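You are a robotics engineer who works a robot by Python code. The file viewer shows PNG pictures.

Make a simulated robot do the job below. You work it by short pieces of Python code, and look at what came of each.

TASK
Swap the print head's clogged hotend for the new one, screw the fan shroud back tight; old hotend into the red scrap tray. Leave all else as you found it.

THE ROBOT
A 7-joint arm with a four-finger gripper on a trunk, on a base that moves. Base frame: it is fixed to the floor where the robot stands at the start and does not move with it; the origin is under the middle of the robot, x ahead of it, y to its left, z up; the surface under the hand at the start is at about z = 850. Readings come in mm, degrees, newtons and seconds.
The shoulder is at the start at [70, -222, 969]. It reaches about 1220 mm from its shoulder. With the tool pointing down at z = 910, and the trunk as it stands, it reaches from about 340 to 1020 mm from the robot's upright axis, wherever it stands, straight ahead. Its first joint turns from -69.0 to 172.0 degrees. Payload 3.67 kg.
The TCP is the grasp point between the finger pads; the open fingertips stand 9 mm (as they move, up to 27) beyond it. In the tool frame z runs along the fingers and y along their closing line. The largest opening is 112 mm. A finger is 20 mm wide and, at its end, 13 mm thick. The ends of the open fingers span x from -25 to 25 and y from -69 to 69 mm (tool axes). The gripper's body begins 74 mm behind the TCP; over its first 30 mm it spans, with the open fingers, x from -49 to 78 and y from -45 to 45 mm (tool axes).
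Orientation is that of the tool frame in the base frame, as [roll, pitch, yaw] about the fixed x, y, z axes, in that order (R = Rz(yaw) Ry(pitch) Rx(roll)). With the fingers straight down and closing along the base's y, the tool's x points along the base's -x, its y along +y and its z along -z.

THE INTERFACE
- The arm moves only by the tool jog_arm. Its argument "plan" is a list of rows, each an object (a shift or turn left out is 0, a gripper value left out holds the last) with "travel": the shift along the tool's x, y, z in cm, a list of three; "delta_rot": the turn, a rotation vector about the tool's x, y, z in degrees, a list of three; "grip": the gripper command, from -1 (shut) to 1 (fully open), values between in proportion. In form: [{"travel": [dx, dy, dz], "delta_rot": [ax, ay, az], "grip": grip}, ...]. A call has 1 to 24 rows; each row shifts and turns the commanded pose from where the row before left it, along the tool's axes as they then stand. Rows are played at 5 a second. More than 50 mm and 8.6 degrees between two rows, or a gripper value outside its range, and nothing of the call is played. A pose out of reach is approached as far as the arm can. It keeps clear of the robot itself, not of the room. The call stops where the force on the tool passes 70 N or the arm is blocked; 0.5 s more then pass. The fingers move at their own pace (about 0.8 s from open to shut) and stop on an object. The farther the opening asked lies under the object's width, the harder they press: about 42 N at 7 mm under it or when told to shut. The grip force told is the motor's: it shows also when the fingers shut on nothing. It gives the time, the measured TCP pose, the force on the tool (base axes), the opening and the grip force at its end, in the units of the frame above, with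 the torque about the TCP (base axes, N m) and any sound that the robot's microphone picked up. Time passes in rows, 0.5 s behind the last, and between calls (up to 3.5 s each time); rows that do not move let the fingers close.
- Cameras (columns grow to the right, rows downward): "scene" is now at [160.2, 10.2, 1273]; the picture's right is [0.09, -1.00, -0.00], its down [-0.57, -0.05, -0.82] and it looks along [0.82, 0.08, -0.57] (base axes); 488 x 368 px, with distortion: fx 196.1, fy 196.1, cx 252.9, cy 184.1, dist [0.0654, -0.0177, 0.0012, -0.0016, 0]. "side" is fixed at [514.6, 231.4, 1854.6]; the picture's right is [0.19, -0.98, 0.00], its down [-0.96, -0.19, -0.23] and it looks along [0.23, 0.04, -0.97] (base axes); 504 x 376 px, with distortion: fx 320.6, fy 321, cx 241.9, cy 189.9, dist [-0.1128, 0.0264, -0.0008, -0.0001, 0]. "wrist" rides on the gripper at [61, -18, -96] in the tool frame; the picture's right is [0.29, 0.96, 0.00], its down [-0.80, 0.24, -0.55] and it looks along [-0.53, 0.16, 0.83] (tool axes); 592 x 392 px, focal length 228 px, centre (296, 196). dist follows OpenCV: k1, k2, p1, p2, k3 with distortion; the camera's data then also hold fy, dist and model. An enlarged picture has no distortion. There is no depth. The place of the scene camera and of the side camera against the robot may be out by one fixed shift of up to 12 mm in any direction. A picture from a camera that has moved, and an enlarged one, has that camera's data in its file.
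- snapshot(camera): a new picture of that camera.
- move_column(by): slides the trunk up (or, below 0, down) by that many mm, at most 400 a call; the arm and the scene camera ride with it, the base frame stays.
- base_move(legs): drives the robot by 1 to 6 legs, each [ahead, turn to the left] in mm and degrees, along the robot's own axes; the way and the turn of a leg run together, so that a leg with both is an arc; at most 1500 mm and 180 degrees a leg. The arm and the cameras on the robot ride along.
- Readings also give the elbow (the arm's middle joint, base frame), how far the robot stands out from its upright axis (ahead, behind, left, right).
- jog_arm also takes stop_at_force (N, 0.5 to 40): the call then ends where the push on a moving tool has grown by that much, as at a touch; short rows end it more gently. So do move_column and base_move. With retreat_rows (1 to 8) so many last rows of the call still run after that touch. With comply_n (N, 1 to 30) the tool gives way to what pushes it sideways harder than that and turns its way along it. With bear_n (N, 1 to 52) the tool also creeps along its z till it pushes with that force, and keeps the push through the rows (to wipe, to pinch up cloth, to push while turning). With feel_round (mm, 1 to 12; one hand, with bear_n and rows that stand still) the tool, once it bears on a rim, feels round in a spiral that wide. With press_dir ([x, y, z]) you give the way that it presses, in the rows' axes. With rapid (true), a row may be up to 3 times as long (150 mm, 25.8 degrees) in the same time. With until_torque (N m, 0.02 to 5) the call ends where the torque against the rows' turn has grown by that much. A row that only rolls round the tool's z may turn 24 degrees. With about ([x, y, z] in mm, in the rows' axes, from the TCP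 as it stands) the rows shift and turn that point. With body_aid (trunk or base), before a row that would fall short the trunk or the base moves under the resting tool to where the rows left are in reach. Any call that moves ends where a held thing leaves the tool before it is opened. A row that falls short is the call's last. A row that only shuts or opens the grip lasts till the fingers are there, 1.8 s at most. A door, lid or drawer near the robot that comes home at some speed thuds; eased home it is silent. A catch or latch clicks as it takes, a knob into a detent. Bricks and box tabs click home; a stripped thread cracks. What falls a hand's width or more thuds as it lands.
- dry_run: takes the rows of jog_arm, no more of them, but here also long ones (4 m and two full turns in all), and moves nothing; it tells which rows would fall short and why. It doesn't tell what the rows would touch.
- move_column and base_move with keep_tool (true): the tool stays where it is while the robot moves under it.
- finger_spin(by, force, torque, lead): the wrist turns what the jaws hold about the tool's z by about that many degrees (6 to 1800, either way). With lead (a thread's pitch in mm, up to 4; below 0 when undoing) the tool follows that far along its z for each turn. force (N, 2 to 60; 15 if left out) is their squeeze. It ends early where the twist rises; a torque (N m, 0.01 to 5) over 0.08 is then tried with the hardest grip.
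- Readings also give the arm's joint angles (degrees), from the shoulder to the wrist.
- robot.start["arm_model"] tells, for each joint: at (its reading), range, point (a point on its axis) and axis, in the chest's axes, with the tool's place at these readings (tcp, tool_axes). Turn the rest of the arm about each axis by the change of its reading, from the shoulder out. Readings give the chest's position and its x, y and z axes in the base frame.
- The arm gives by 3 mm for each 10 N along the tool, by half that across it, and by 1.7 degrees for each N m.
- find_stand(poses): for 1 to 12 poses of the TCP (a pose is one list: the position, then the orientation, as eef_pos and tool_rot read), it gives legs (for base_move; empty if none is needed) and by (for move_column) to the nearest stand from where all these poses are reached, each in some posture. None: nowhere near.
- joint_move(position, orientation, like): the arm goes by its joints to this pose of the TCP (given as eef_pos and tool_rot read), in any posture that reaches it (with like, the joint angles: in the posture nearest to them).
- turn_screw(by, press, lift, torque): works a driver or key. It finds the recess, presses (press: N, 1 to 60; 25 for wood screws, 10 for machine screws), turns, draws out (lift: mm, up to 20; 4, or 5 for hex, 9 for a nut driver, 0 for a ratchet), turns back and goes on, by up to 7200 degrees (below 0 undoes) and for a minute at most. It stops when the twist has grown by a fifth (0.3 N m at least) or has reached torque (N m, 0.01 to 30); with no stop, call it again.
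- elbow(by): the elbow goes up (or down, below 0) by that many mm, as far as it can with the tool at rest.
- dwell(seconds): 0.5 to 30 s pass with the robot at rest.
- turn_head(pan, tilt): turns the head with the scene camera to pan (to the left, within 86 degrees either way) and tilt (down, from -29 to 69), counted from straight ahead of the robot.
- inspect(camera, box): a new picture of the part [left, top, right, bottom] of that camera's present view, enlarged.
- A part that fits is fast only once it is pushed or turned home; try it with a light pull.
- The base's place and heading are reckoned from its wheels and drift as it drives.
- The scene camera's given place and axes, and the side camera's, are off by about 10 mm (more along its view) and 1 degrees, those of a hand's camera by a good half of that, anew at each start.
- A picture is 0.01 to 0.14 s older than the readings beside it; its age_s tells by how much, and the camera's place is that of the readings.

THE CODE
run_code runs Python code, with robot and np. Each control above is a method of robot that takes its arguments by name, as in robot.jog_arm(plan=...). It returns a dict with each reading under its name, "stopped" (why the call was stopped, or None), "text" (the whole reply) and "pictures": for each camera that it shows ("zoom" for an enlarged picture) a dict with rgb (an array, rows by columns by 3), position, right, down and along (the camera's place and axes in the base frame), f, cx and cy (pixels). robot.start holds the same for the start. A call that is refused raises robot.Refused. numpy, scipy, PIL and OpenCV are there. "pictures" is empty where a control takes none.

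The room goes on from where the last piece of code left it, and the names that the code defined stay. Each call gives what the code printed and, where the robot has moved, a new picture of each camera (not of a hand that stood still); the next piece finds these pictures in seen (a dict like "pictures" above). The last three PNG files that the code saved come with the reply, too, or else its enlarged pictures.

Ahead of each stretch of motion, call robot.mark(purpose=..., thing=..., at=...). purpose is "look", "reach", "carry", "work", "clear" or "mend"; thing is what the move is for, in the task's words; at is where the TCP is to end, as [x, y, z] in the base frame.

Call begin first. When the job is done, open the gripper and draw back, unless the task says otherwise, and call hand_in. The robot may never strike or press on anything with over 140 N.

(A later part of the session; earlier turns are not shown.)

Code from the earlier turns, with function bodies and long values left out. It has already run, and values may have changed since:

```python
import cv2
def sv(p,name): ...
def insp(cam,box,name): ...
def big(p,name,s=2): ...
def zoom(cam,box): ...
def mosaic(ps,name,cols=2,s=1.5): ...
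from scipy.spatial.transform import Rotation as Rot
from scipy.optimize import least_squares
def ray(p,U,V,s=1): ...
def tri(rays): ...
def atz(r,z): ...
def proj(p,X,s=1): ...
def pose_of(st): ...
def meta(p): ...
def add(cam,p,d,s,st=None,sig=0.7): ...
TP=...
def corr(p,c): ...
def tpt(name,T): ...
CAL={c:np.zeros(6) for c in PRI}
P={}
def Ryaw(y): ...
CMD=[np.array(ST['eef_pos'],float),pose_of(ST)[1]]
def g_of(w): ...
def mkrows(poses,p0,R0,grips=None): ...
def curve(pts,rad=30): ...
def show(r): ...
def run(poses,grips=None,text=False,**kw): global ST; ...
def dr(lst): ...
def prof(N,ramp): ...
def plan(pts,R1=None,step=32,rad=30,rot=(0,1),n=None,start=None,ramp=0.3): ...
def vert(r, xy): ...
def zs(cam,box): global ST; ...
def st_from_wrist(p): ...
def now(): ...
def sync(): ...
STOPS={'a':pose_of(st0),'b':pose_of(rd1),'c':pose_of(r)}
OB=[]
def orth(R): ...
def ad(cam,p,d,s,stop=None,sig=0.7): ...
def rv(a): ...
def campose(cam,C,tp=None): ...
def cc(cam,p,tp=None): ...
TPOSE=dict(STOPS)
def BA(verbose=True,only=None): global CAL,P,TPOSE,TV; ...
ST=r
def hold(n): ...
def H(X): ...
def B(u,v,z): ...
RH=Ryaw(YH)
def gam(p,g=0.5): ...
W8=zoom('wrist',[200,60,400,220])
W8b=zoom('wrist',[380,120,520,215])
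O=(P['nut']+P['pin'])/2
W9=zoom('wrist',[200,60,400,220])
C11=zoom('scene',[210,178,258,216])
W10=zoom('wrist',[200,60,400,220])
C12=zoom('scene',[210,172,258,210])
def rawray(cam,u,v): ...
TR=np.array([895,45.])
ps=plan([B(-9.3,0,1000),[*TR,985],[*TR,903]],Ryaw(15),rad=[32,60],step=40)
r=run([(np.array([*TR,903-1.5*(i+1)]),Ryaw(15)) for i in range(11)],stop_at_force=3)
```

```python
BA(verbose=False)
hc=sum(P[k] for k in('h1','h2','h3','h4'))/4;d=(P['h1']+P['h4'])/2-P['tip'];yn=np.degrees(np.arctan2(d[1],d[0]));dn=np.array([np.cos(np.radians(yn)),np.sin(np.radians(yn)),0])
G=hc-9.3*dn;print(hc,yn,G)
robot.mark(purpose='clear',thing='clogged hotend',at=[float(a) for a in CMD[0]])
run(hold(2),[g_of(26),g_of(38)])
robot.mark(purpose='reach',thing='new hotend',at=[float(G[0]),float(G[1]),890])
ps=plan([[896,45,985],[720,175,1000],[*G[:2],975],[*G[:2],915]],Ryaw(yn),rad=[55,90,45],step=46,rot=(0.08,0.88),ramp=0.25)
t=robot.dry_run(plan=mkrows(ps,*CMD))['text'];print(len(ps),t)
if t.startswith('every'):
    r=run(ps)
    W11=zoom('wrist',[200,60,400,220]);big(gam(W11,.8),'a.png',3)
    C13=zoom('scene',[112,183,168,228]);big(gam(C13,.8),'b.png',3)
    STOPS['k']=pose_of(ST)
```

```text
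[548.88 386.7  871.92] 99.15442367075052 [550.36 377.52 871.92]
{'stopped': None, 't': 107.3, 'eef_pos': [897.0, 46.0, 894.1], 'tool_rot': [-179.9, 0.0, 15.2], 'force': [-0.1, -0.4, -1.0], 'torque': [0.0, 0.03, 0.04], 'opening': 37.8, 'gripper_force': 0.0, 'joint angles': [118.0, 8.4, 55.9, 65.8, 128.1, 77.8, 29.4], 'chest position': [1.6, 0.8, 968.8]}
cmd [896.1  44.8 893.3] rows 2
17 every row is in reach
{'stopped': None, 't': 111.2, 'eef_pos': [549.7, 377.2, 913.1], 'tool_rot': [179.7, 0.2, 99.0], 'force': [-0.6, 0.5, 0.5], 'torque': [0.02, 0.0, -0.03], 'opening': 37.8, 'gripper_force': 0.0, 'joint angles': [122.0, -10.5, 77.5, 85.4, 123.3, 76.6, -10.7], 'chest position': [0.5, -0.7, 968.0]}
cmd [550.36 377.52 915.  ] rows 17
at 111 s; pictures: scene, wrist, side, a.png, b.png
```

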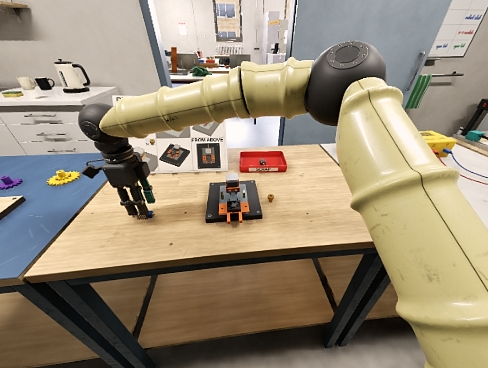

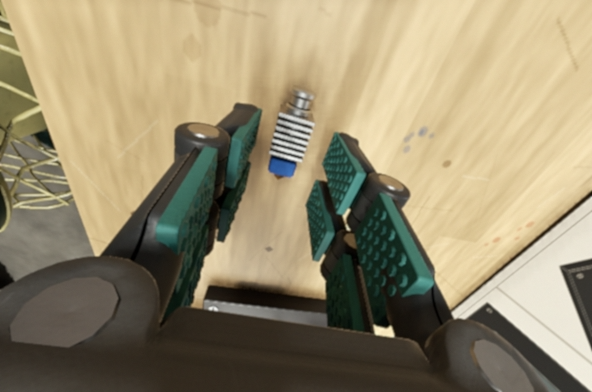

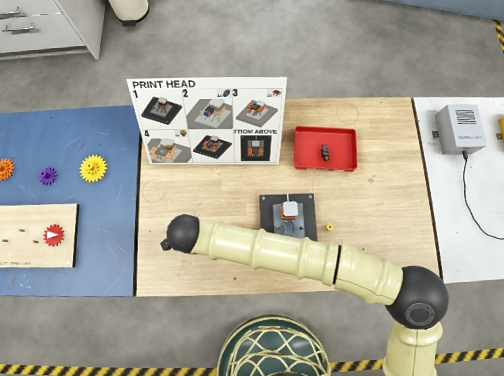

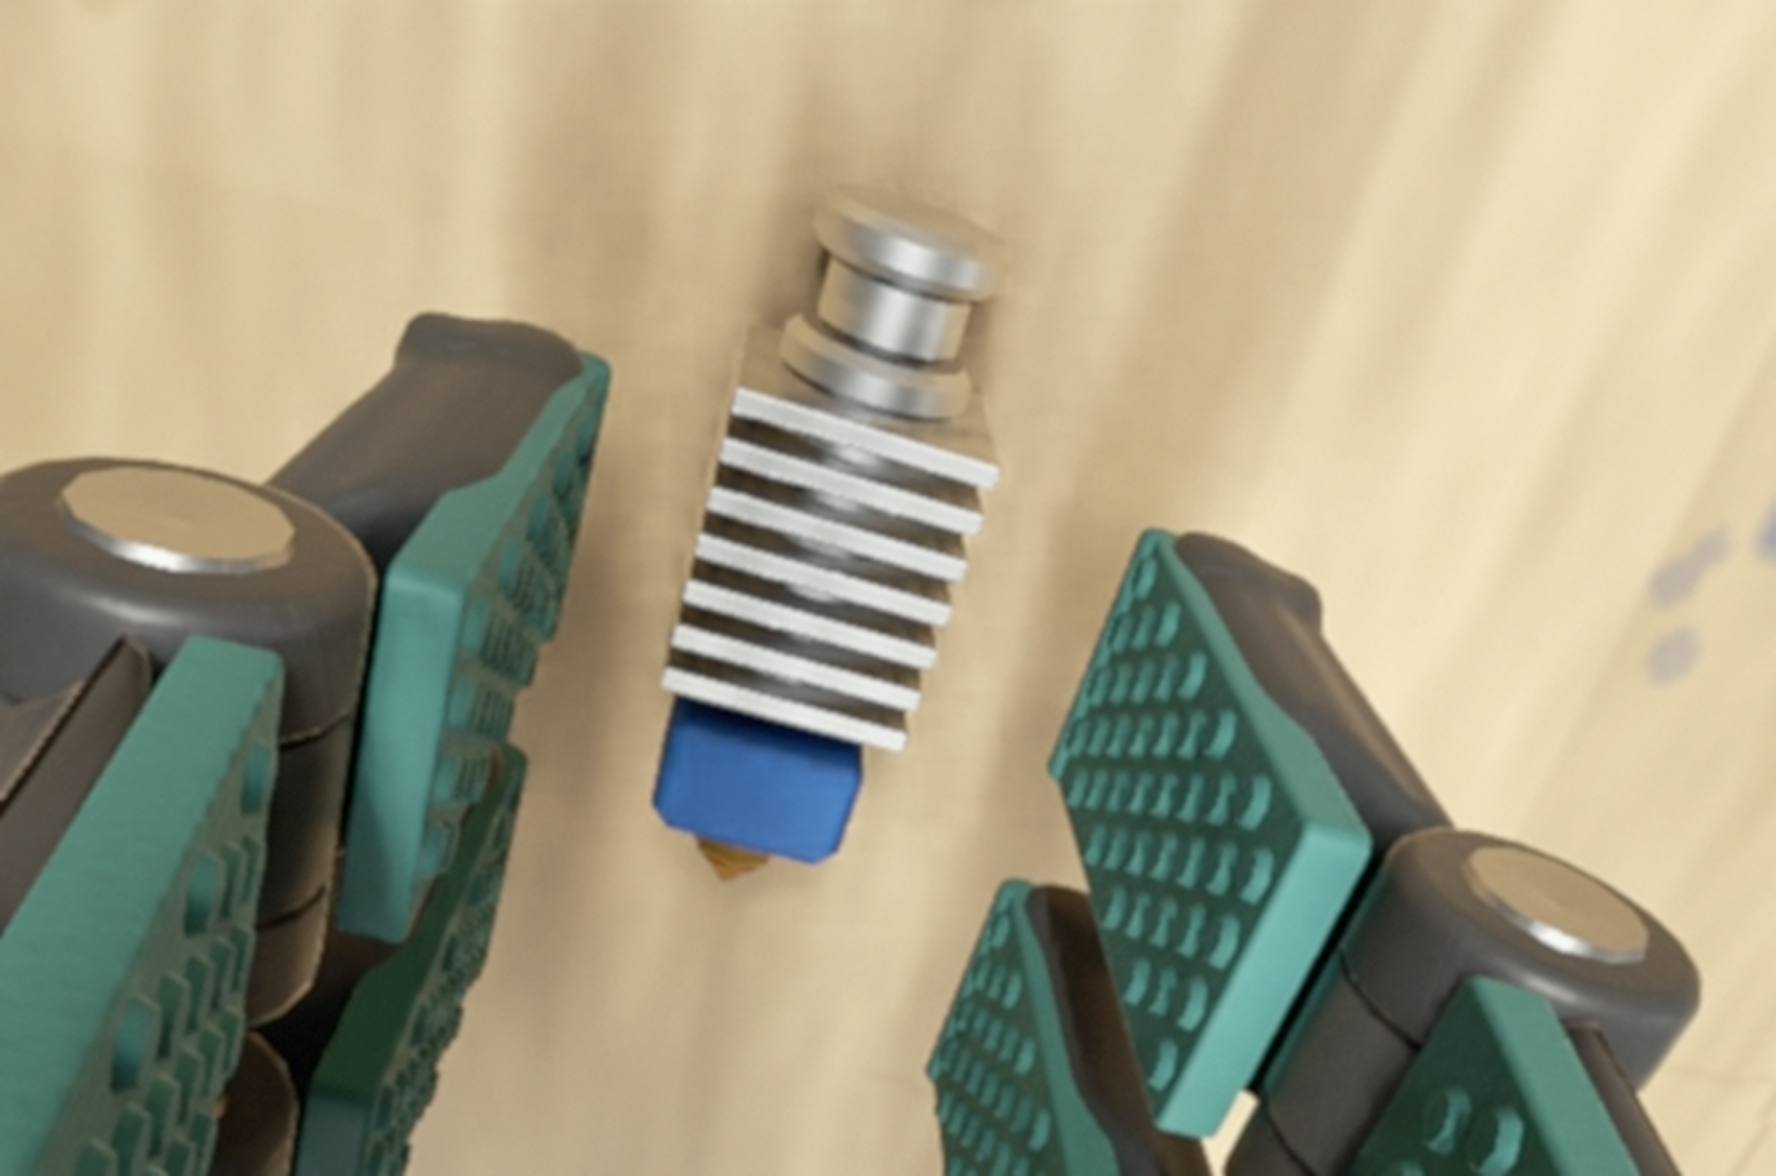

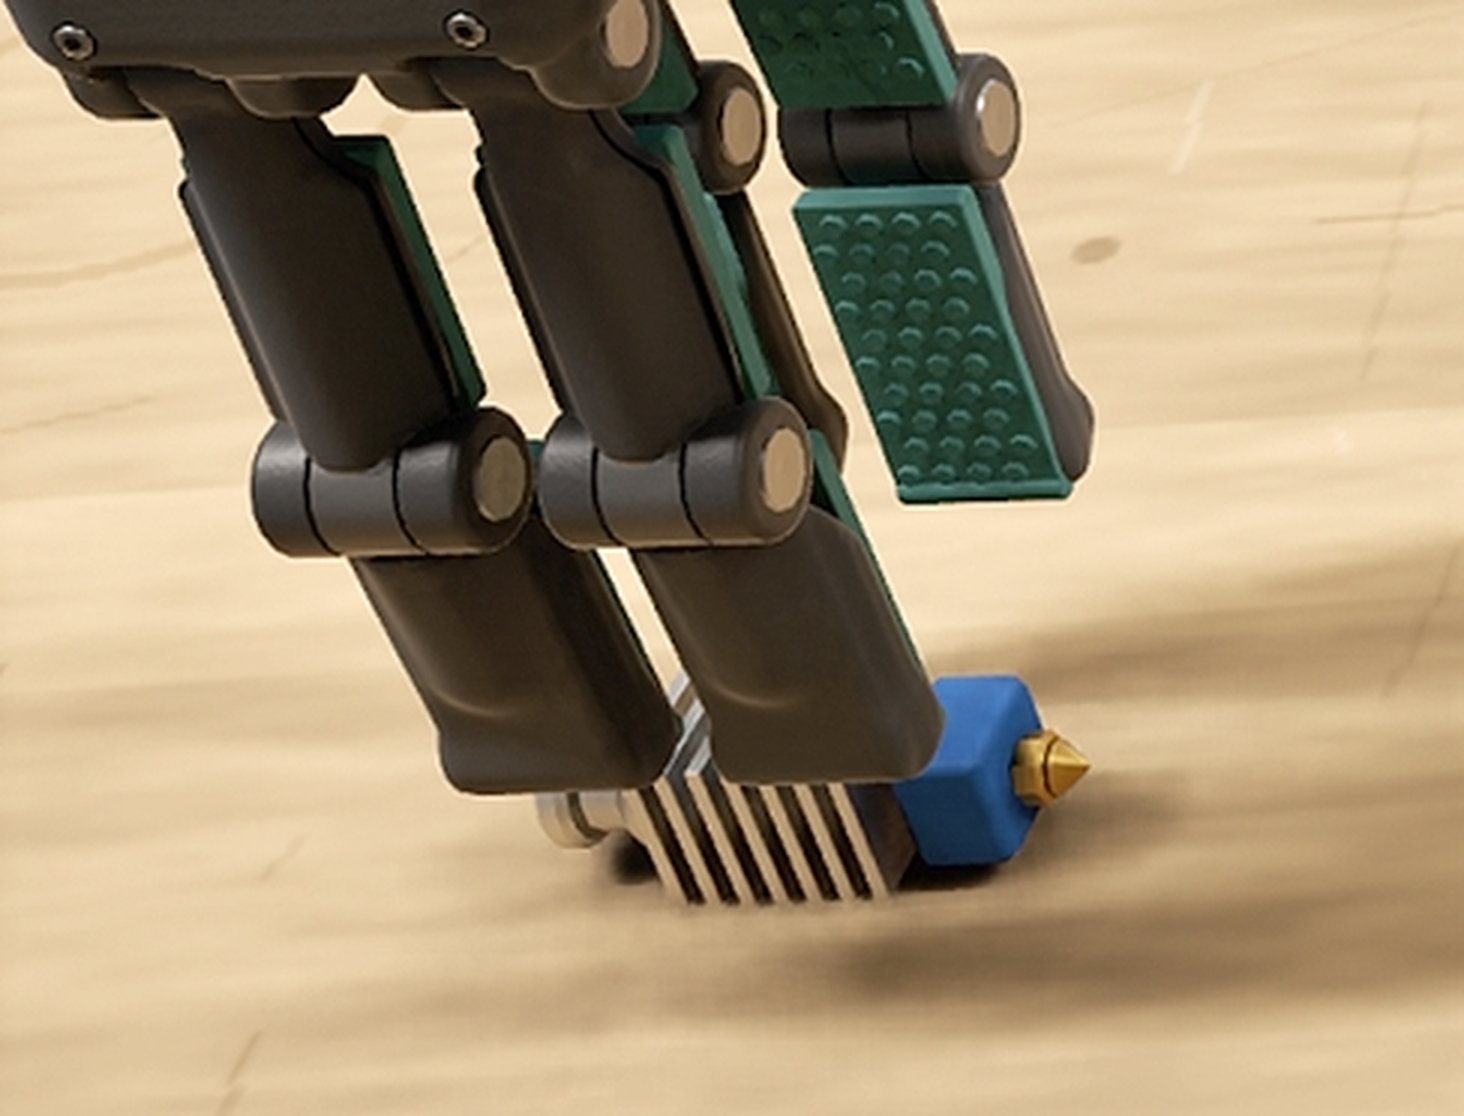

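```python
I0=(np.zeros(3),np.eye(3))
def fit_tool(p,model,uv,s=3,z=None):
    # object level in the tool frame: x,y,z,yaw ; model in (u,v,up)
    w=cc('wrist',p,I0)
    def res(x):
        R=rv([0,0,x[3]]);t=np.array([x[0],x[1],x[2] if z is None else z])
        return np.concatenate([proj(w,t+R@(np.array(m)*[1,-1,-1]),s)-a for m,a in zip(model,uv)])
    so=least_squares(res,[0,0,30,0]);x=so.x
    if z is not None:x[2]=z
    return x,float(np.sqrt(np.mean(so.fun**2)))
HM=[(-13,11,0),(-13,-11,0),(13,11,0),(13,-11,0)]
fo=fit_tool(W8,HM,[(661,683),(907,751),(737,380),(1006,458)]);print(fo,'true z',TPOSE['h'][0][2]-897.3)
fn=fit_tool(W11,HM,[(662,686),(903,752),(737,390),(999,467)]);print(fn)
ad('wrist',W11,dict(h3=(662,686),h2=(903,752),h4=(737,390),h1=(999,467),tip=(724,881)),3,'k',1)
TP.update({'k_y':(19.3,0.5),'k_z':(26.2,0.3),'k_yl':(32.1,0.5),'k_zl':(-22.7,0.4)})
ad('scene',C13,{'T:k:l:-1:-1':(783,470),'T:k:l:-1:1':(998,119),'T:k:o:-1:1':(1070,499),'T:k:i:-1:1':(900,503),'tip':(1090,765)},3,'k',1)
BA(verbose=False)
hc=sum(P[k] for k in('h1','h2','h3','h4'))/4;d=(P['h1']+P['h4'])/2-P['tip'];yn=np.degrees(np.arctan2(d[1],d[0]));dn=np.array([np.cos(np.radians(yn)),np.sin(np.radians(yn)),0])
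G=hc-9.5*dn;p,R=TPOSE['k'];print(hc,yn,'in tool',R.T@(hc-p),p)
for k in 'hij': print(k,H(TPOSE[k][0]),Rot.from_matrix(TPOSE[k][1]).as_euler('xyz',degrees=True),TPOSE[k][1].T@(B(0,0,897.3)-TPOSE[k][0]))
if np.linalg.norm(R.T@(hc-p)-fn[0][:3])<2.5:
    CMD[:]=[p.copy(),R.copy()]
    ps=plan([[*G[:2],900],[*G[:2],hc[2]+18.4]],Ryaw(yn),step=7,rot=(0,0.5))
    r=run(ps,[g_of(30)]*len(ps))
    r=run(hold(3),[g_of(25),g_of(20),g_of(15)])
    W12=zoom('wrist',[200,60,400,220]);big(gam(W12,.8),'a.png',3)
    C14=zoom('scene',[112,183,168,228]);big(gam(C14,.8),'b.png',2)
```

```text
(array([ 9.8 ,  0.11, 41.75, -0.56]), 1.2157315083903364) true z 40.29781015459491
(array([ 8.3 ,  0.31, 44.65, -0.48]), 1.0254457717877172)
[548.89 386.44 871.54] 99.1509021835839 in tool [ 8.91  0.12 43.1 ] [549.91 377.74 914.67]
h [-10.54  -0.29 937.48] [-179.92    0.04   12.6 ] [10.57 -0.25 40.18]
i [ -9.45  -0.68 915.47] [-179.84   -0.48   12.71] [ 9.3  -0.62 18.25]
j [ -9.28  -0.75 938.83] [179.96  -0.53  12.62] [ 8.89 -0.79 41.61]
{'stopped': None, 't': 112.4, 'eef_pos': [551.1, 376.3, 888.6], 'tool_rot': [-179.9, 0.2, 99.5], 'force': [-0.3, -0.1, 0.6], 'torque': [-0.01, -0.01, -0.01], 'opening': 30.0, 'gripper_force': 0.0, 'joint angles': [120.4, -10.7, 76.4, 86.0, 122.3, 75.2, -10.8], 'chest position': [0.5, -0.7, 968.1]}
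cmd [550.4  377.06 889.94] rows 5
{'stopped': None, 't': 113.8, 'eef_pos': [550.6, 376.0, 888.5], 'tool_rot': [-180.0, -0.3, 99.5], 'force': [-0.1, -0.7, -0.5], 'torque': [-0.01, 0.02, 0.04], 'opening': 22.2, 'gripper_force': 38.4, 'joint angles': [120.3, -10.5, 76.5, 86.3, 122.2, 74.7, -10.7], 'chest position': [0.5, -0.7, 968.1]}
cmd [550.4  377.06 889.94] rows 3
at 114 s; pictures: scene, wrist, side, a.png, b.png
```

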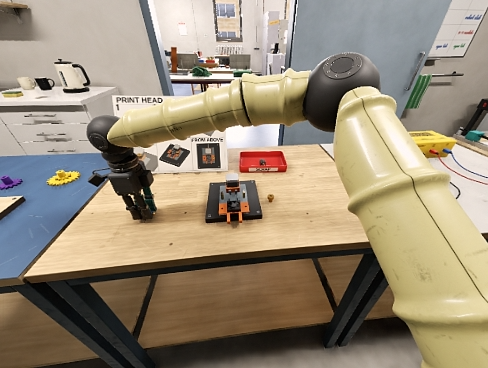

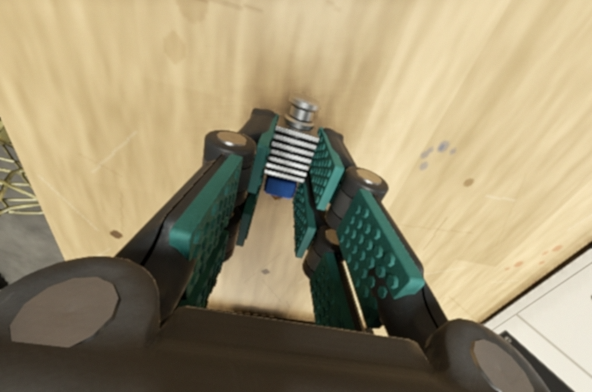

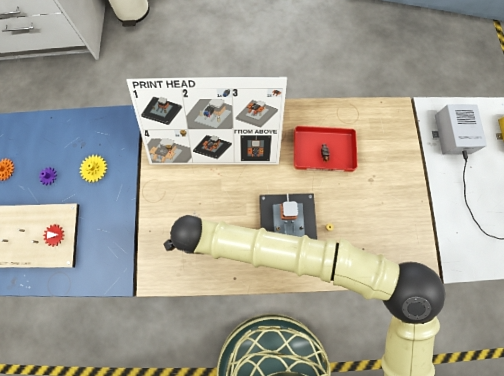

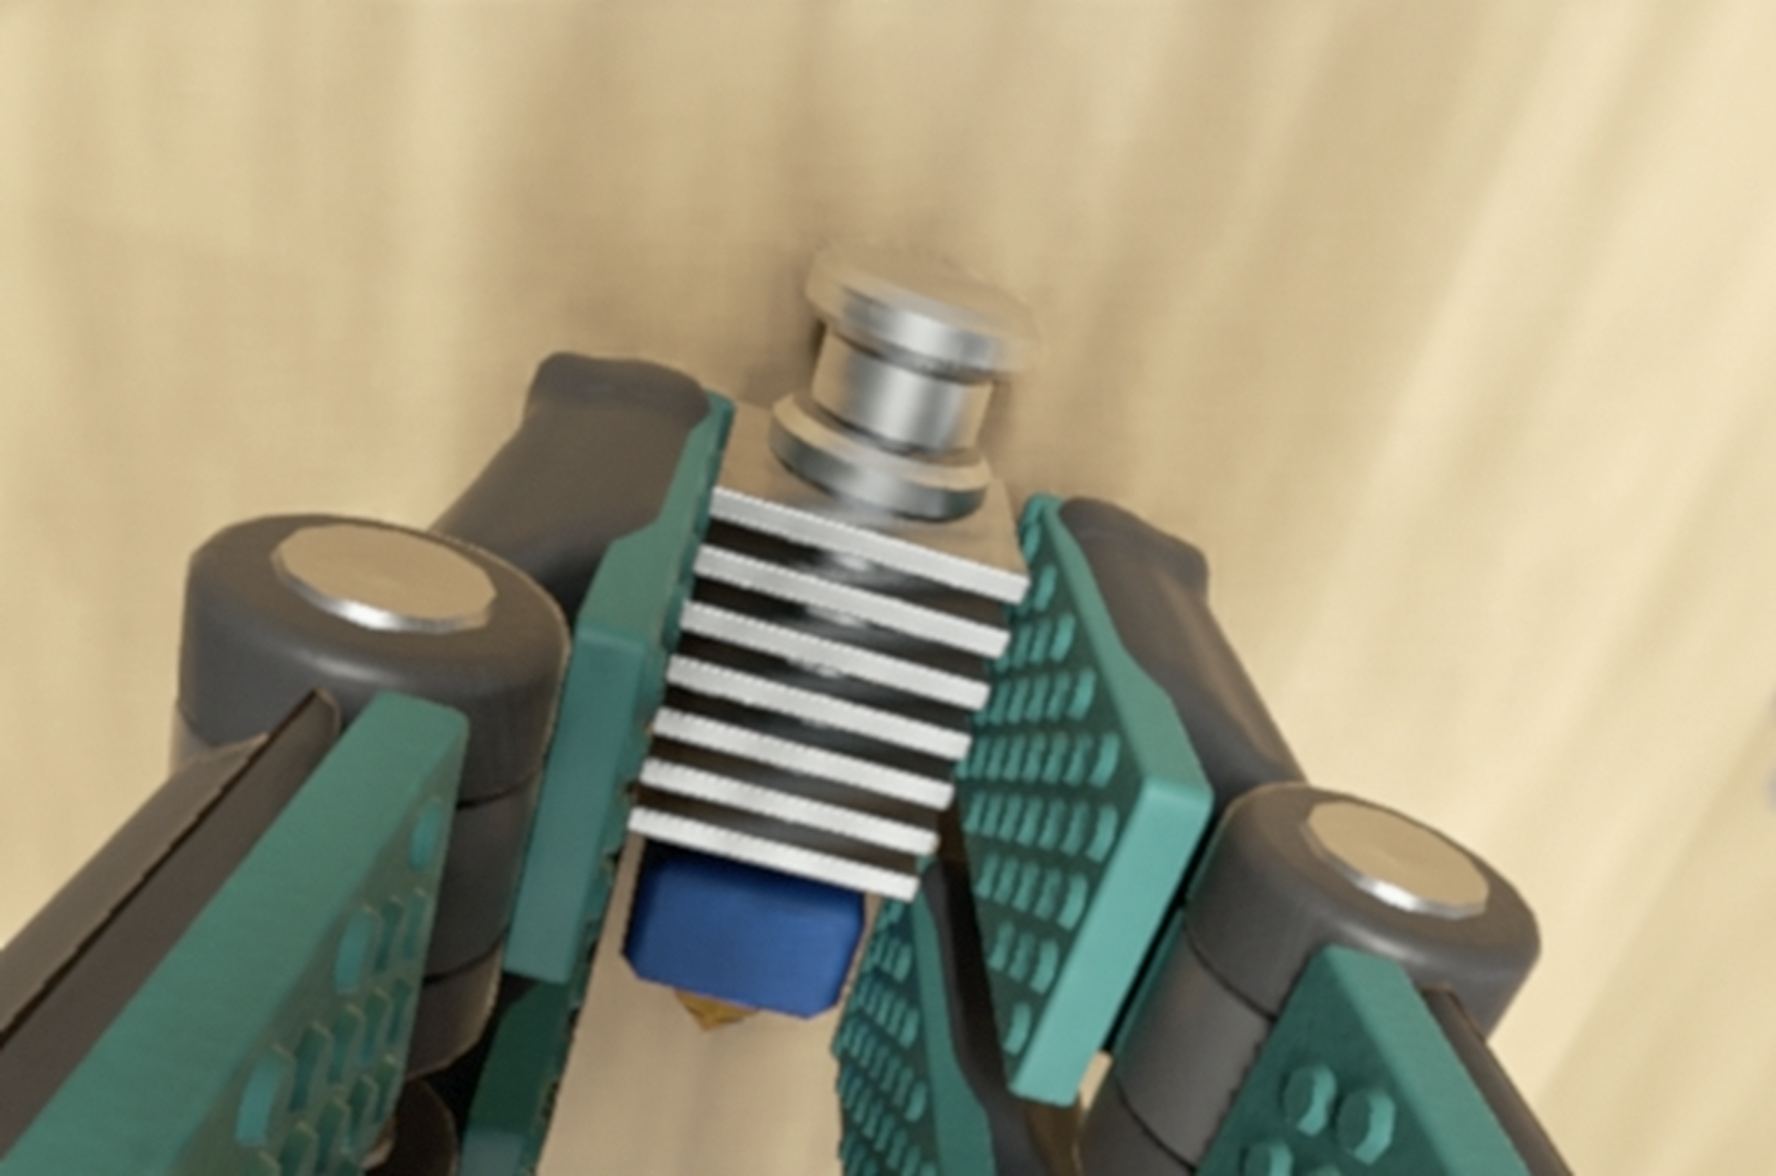

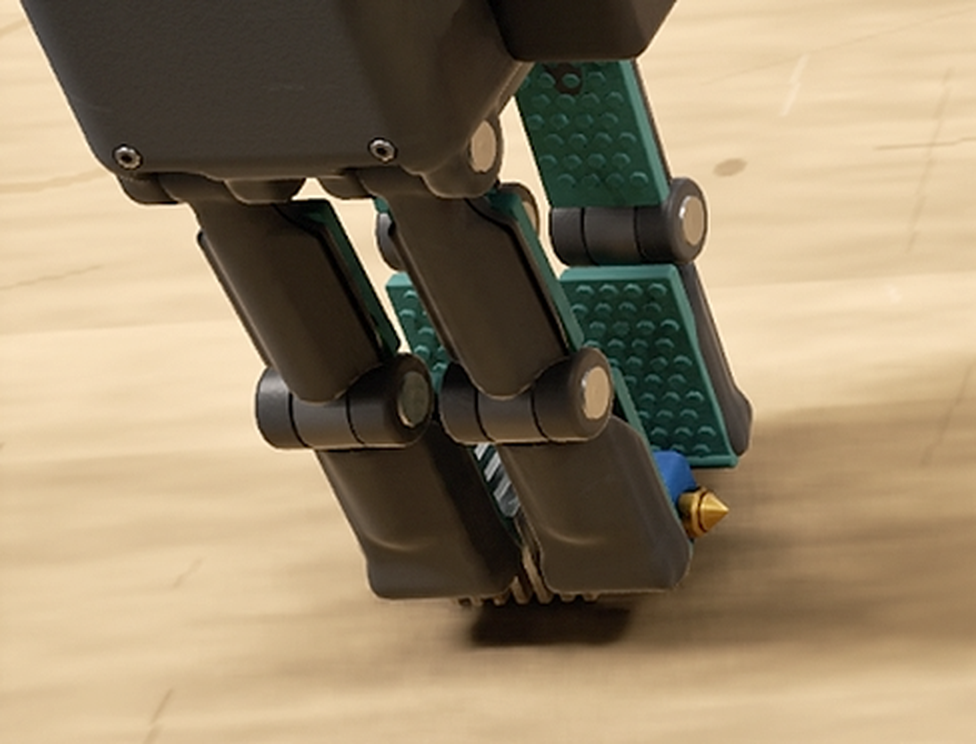

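```python
stG=ST
robot.mark(purpose='carry',thing='new hotend',at=[float(a) for a in B(-9.2,0,915)])
p=CMD[0]
ps=plan([[p[0],p[1],975],B(-9.2,0,980),B(-9.2,0,936)],RH,rad=[55,25],step=35,rot=(0.05,0.8))
print(len(ps));r=run(ps)
W13=zoom('wrist',[200,60,400,220]);big(gam(W13,.6),'a.png',3)
C15=zoom('scene',[210,172,258,210]);big(gam(C15,.7),'b.png',3)
STOPS['l']=pose_of(ST)
```

```text
19
{'stopped': None, 't': 118.1, 'eef_pos': [627.7, 125.3, 934.3], 'tool_rot': [179.8, 0.1, 12.6], 'force': [-0.3, -0.5, -1.1], 'torque': [-0.01, -0.01, -0.03], 'opening': 22.2, 'gripper_force': 38.9, 'joint angles': [136.1, 10.3, 58.0, 102.6, 134.1, 66.1, 56.3], 'chest position': [-1.0, -0.4, 969.0]}
cmd [627.91 124.26 936.  ] rows 19
at 118 s; pictures: scene, wrist, side, a.png, b.png
```

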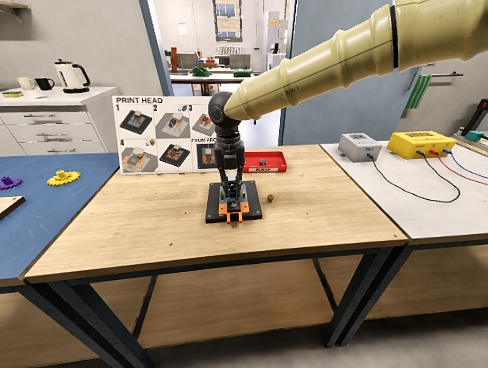

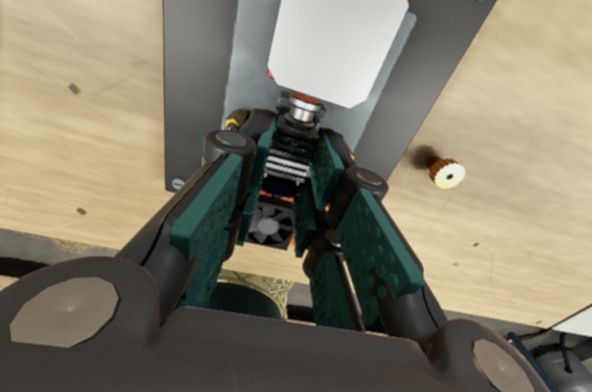

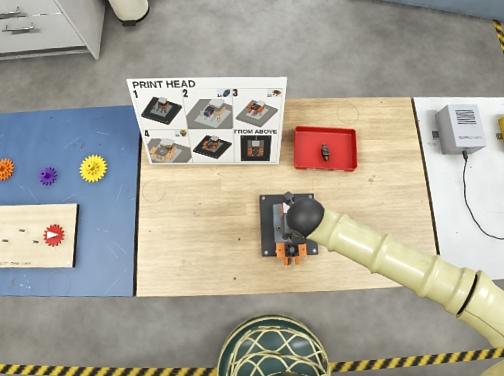

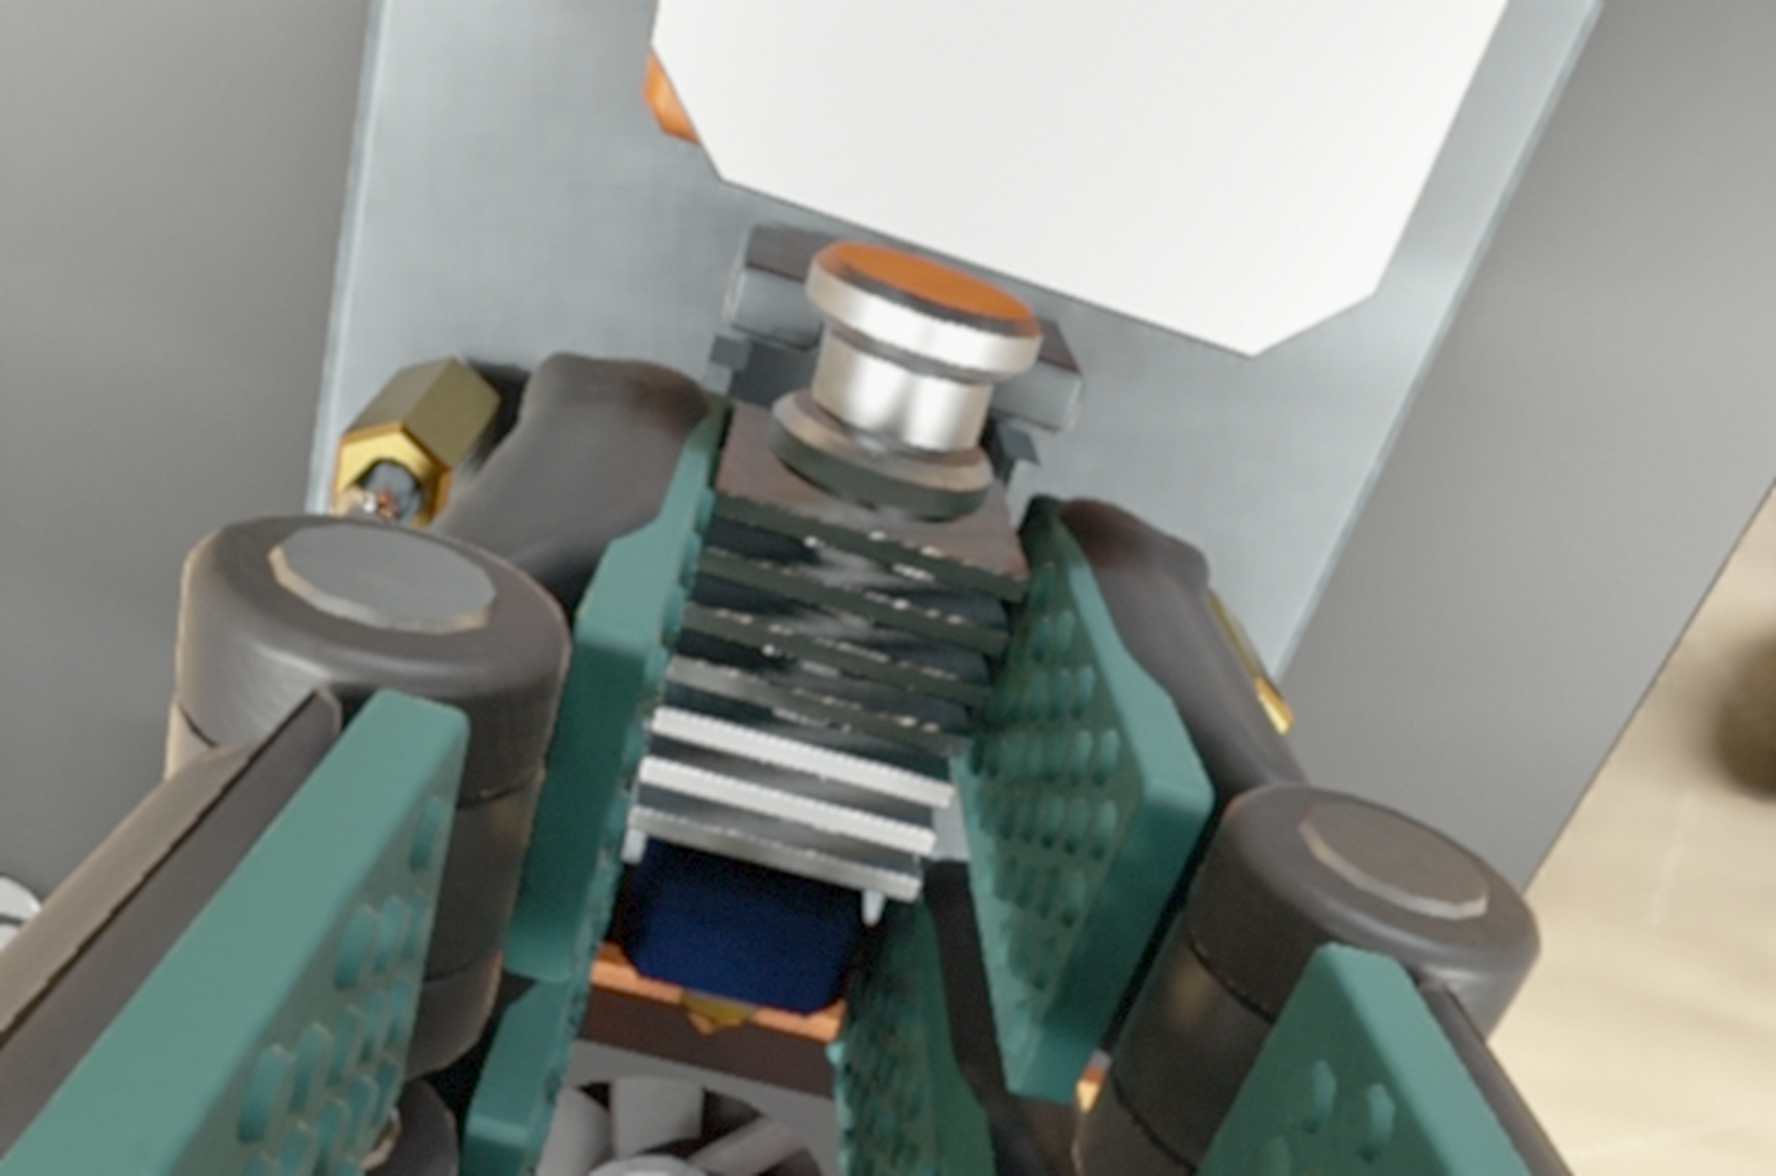

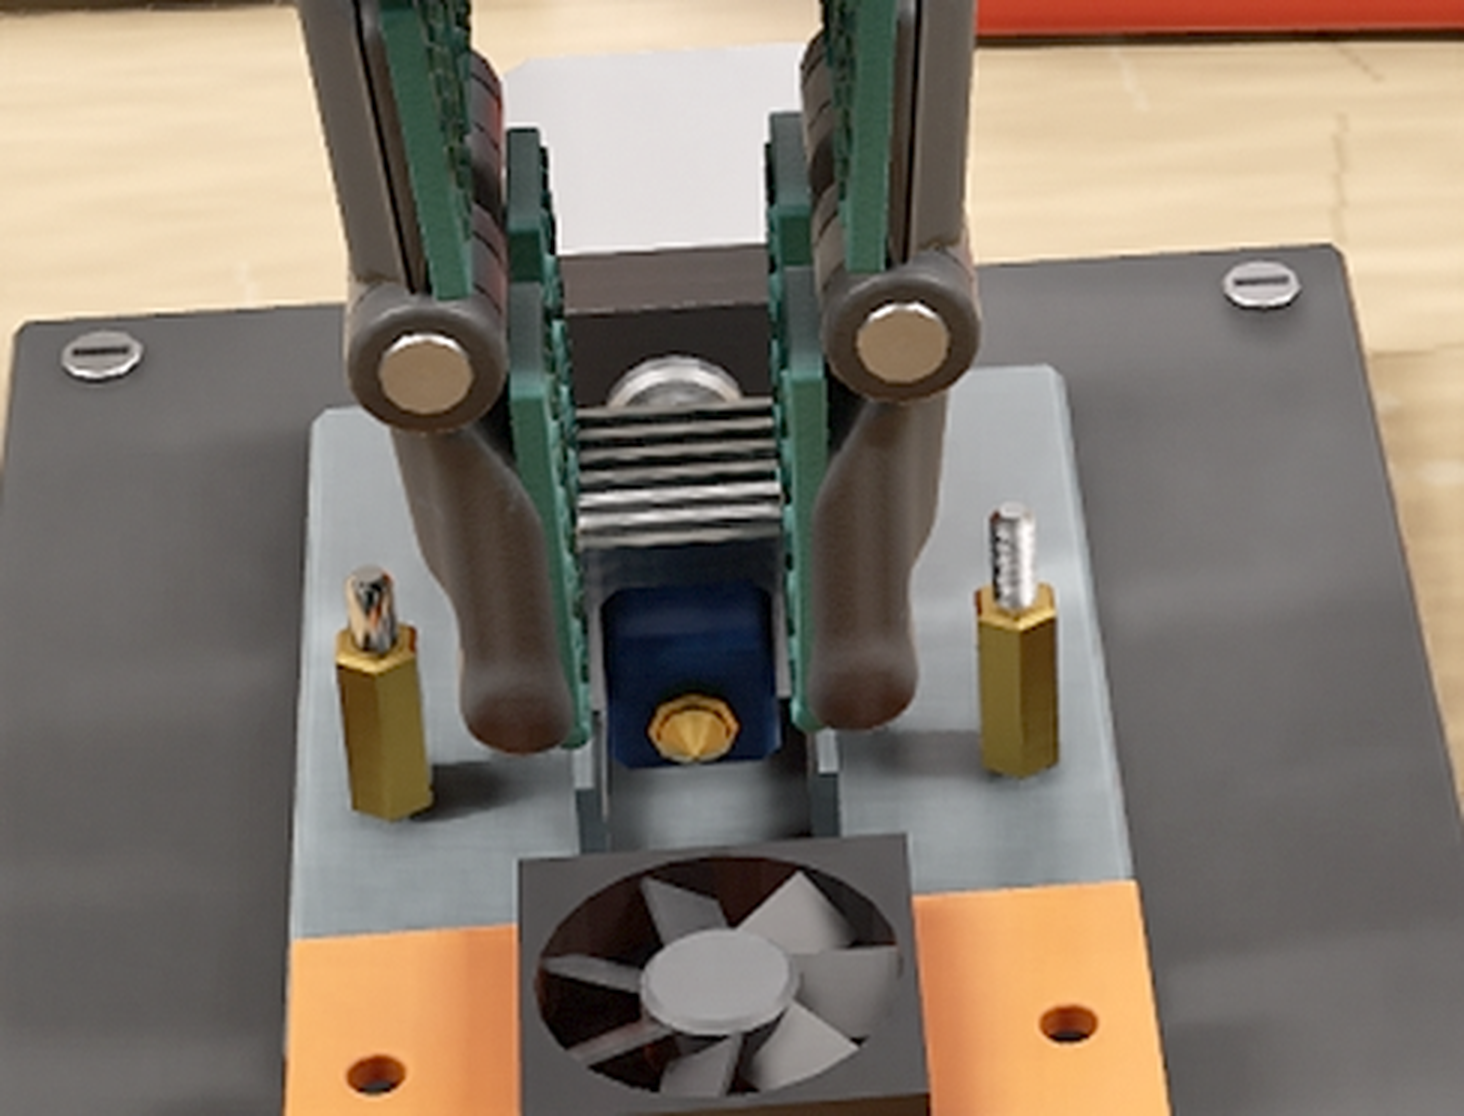

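```python
ad('wrist',W8,dict(rR=(1033,428),rL=(706,325)),3,'h',1);ad('wrist',W10,dict(rR=(1020,440),rL=(698,340)),3,'j',1)
KP=dict(P)
w=cc('wrist',W8,TPOSE['h']);w2=cc('wrist',W10,TPOSE['j'])
KP['rR']=(atz(ray(w,1033,428,3),887.6)+atz(ray(w2,1020,440,3),887.6))/2;KP['rL']=(atz(ray(w,706,325,3),887.6)+atz(ray(w2,698,340,3),887.6))/2
OB[:]=[o for o in OB if o[2] not in('rR','rL')]
print(H(KP['rR']),H(KP['rL']))
for k in('postL','postR','oNL','oNR','oFL','oFR','stud','pin','nut','m1','m2'):print(k,H(KP[k]))
def scene_cam(Cp,stat):
    c=cc('scene',Cp);d=np.mean([np.array(v)-proj(c,KP[k],3) for k,v in stat.items()],axis=0)/3
    c['cx']+=d[0];c['cy']+=d[1];return c
def loc(st,Wp,wo,Cp=None,stat=None,piv=None,zl=-22.4):
    p0,R0=pose_of(st);c=scene_cam(Cp,stat) if Cp is not None else None
    def res(x):
        tp=(p0+x[3:6],rv(x[:3])@R0);w=cc('wrist',Wp,tp)
        r=[(proj(w,KP[k],3)-v)/2.5 for k,v in wo.items()]
        if c is not None: r+=[(proj(c,tp[0]+tp[1]@[-TV['xl'],sy*x[6],zl],3)-v)/2 for sy,v in zip((-1,1),piv)]
        return np.concatenate(r+[x[:3]/0.1,x[3:6]/1.0,[(x[6]-28)/20]])
    so=least_squares(res,np.r_[np.zeros(6),28]);x=so.x
    tp=(p0+x[3:6],rv(x[:3])@R0);print('loc',H(tp[0]),Rot.from_matrix(tp[1]).as_euler('xyz',degrees=True),'res',so.fun)
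    return tp
stat=dict(sFL=(101,354),sFR=(1262,282),stud=(1013,509),pin=(366,573))
tl=loc(ST,W13,dict(m1=(722,178),m2=(1252,355),m3=(1376,294),m6=(651,40),rR=(1040,462),rL=(708,361)),C15,stat,[(424,374),(903,342)])
w=cc('wrist',W13,tl);c=scene_cam(C15,stat)
pts=[tri([ray(w,*a,3),ray(c,*b,3)]) for a,b in[((627,830),(580,547)),((912,901),(780,534)),((714,487),(579,409)),((1031,578),(773,397))]]
for a,e in pts: print(H(a),e)
hn=np.mean([a for a,e in pts],axis=0);print('centre',H(hn),'in tool',tl[1].T@(hn-tl[0]))
```

```text
[ 13.57 -13.88 887.6 ] [ 13.53  13.92 887.6 ]
postL [ 19.91   9.79 892.81]
postR [ 20.   -10.46 893.04]
oNL [-13.16  10.64 897.18]
oNR [-13.06 -11.09 897.1 ]
oFL [ 12.45  10.67 897.07]
oFR [ 12.8  -10.95 896.83]
stud [ -0.26 -35.29 909.78]
pin [  0.    34.87 906.46]
nut [ -0.24 -35.25 925.93]
m1 [ 32.05  15.36 925.29]
m2 [ 32.03 -16.07 925.29]
loc [ -8.69   0.65 934.46] [179.84   0.1   12.69] res [-0.12  0.38 -0.31 -0.01 -0.01 -0.84 -0.03  0.81 -0.47 -0.09  0.31 -0.74 -0.41  0.1  -0.39  0.49  0.34  0.12  0.87  0.56 -0.29  0.16 -0.22]
[-12.68  11.35 917.78] [0.04006076581776775, 0.04006076581772783]
[-12.47 -10.08 917.67] [0.23615338160815963, 0.236153381608212]
[ 13.21  11.31 917.4 ] [0.18884499300456523, 0.18884499300464686]
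[ 13.41 -10.19 917.25] [0.07512452288538674, 0.07512452288546302]
centre [  0.37   0.6  917.52] in tool [ 9.09  0.02 16.92]
at 118 s; pictures: none, as the robot has not moved
```

```python
CMD[:]=[tl[0].copy(),tl[1].copy()]
h=H(tl[0])+[-0.52,-0.82,0];Rk=tl[1]
zs_=[933,931,929,927,925,923,921,919,917,915.5,914.5,913.5,912.5,911.5,910.5]
r=run([(B(h[0],h[1],z),Rk) for z in zs_],stop_at_force=5,text=True)
W14=zoom('wrist',[200,60,400,220]);big(gam(W14,.6),'a.png',3)
C16=zoom('scene',[210,178,258,216]);big(gam(C16,.7),'b.png',3)
```

```text
t: 121.6
eef_pos: [628.0, 123.4, 914.5]
tool_rot: [179.9, 0.0, 12.6]
force: [0.2, 0.0, 1.5]
torque: [-0.01, -0.07, 0.01]
opening: 22.2
gripper_force: 38.9
joint angles: [135.1, 10.1, 57.1, 103.5, 132.9, 64.3, 57.0]
elbow: [448.3, -282.9, 1322.4]
joints allow a turn about the tool's z of: [140.0, -240.0]
trunk travel left (down, up): [-417.0, 423.0]
robot x, y, heading: [0.7, -0.1, 0.0]
stands out: [709.0, 280.0, 300.0, 363.0]
chest position: [-1.0, -0.4, 969.0]
chest axes: [[1.0, 0.0, -0.0001], [0.0, 1.0, 0.0001], [0.0001, -0.0001, 1.0]]
head pan, tilt: [5.4, 34.8]
stopped in row 15: the force on the tool changed by as much as was asked; the commanded pose now lies on the row's line, as far along as the tool got
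cmd [628.  123.4 914.5] rows 15
at 122 s; pictures: scene, wrist, side, a.png, b.png
```

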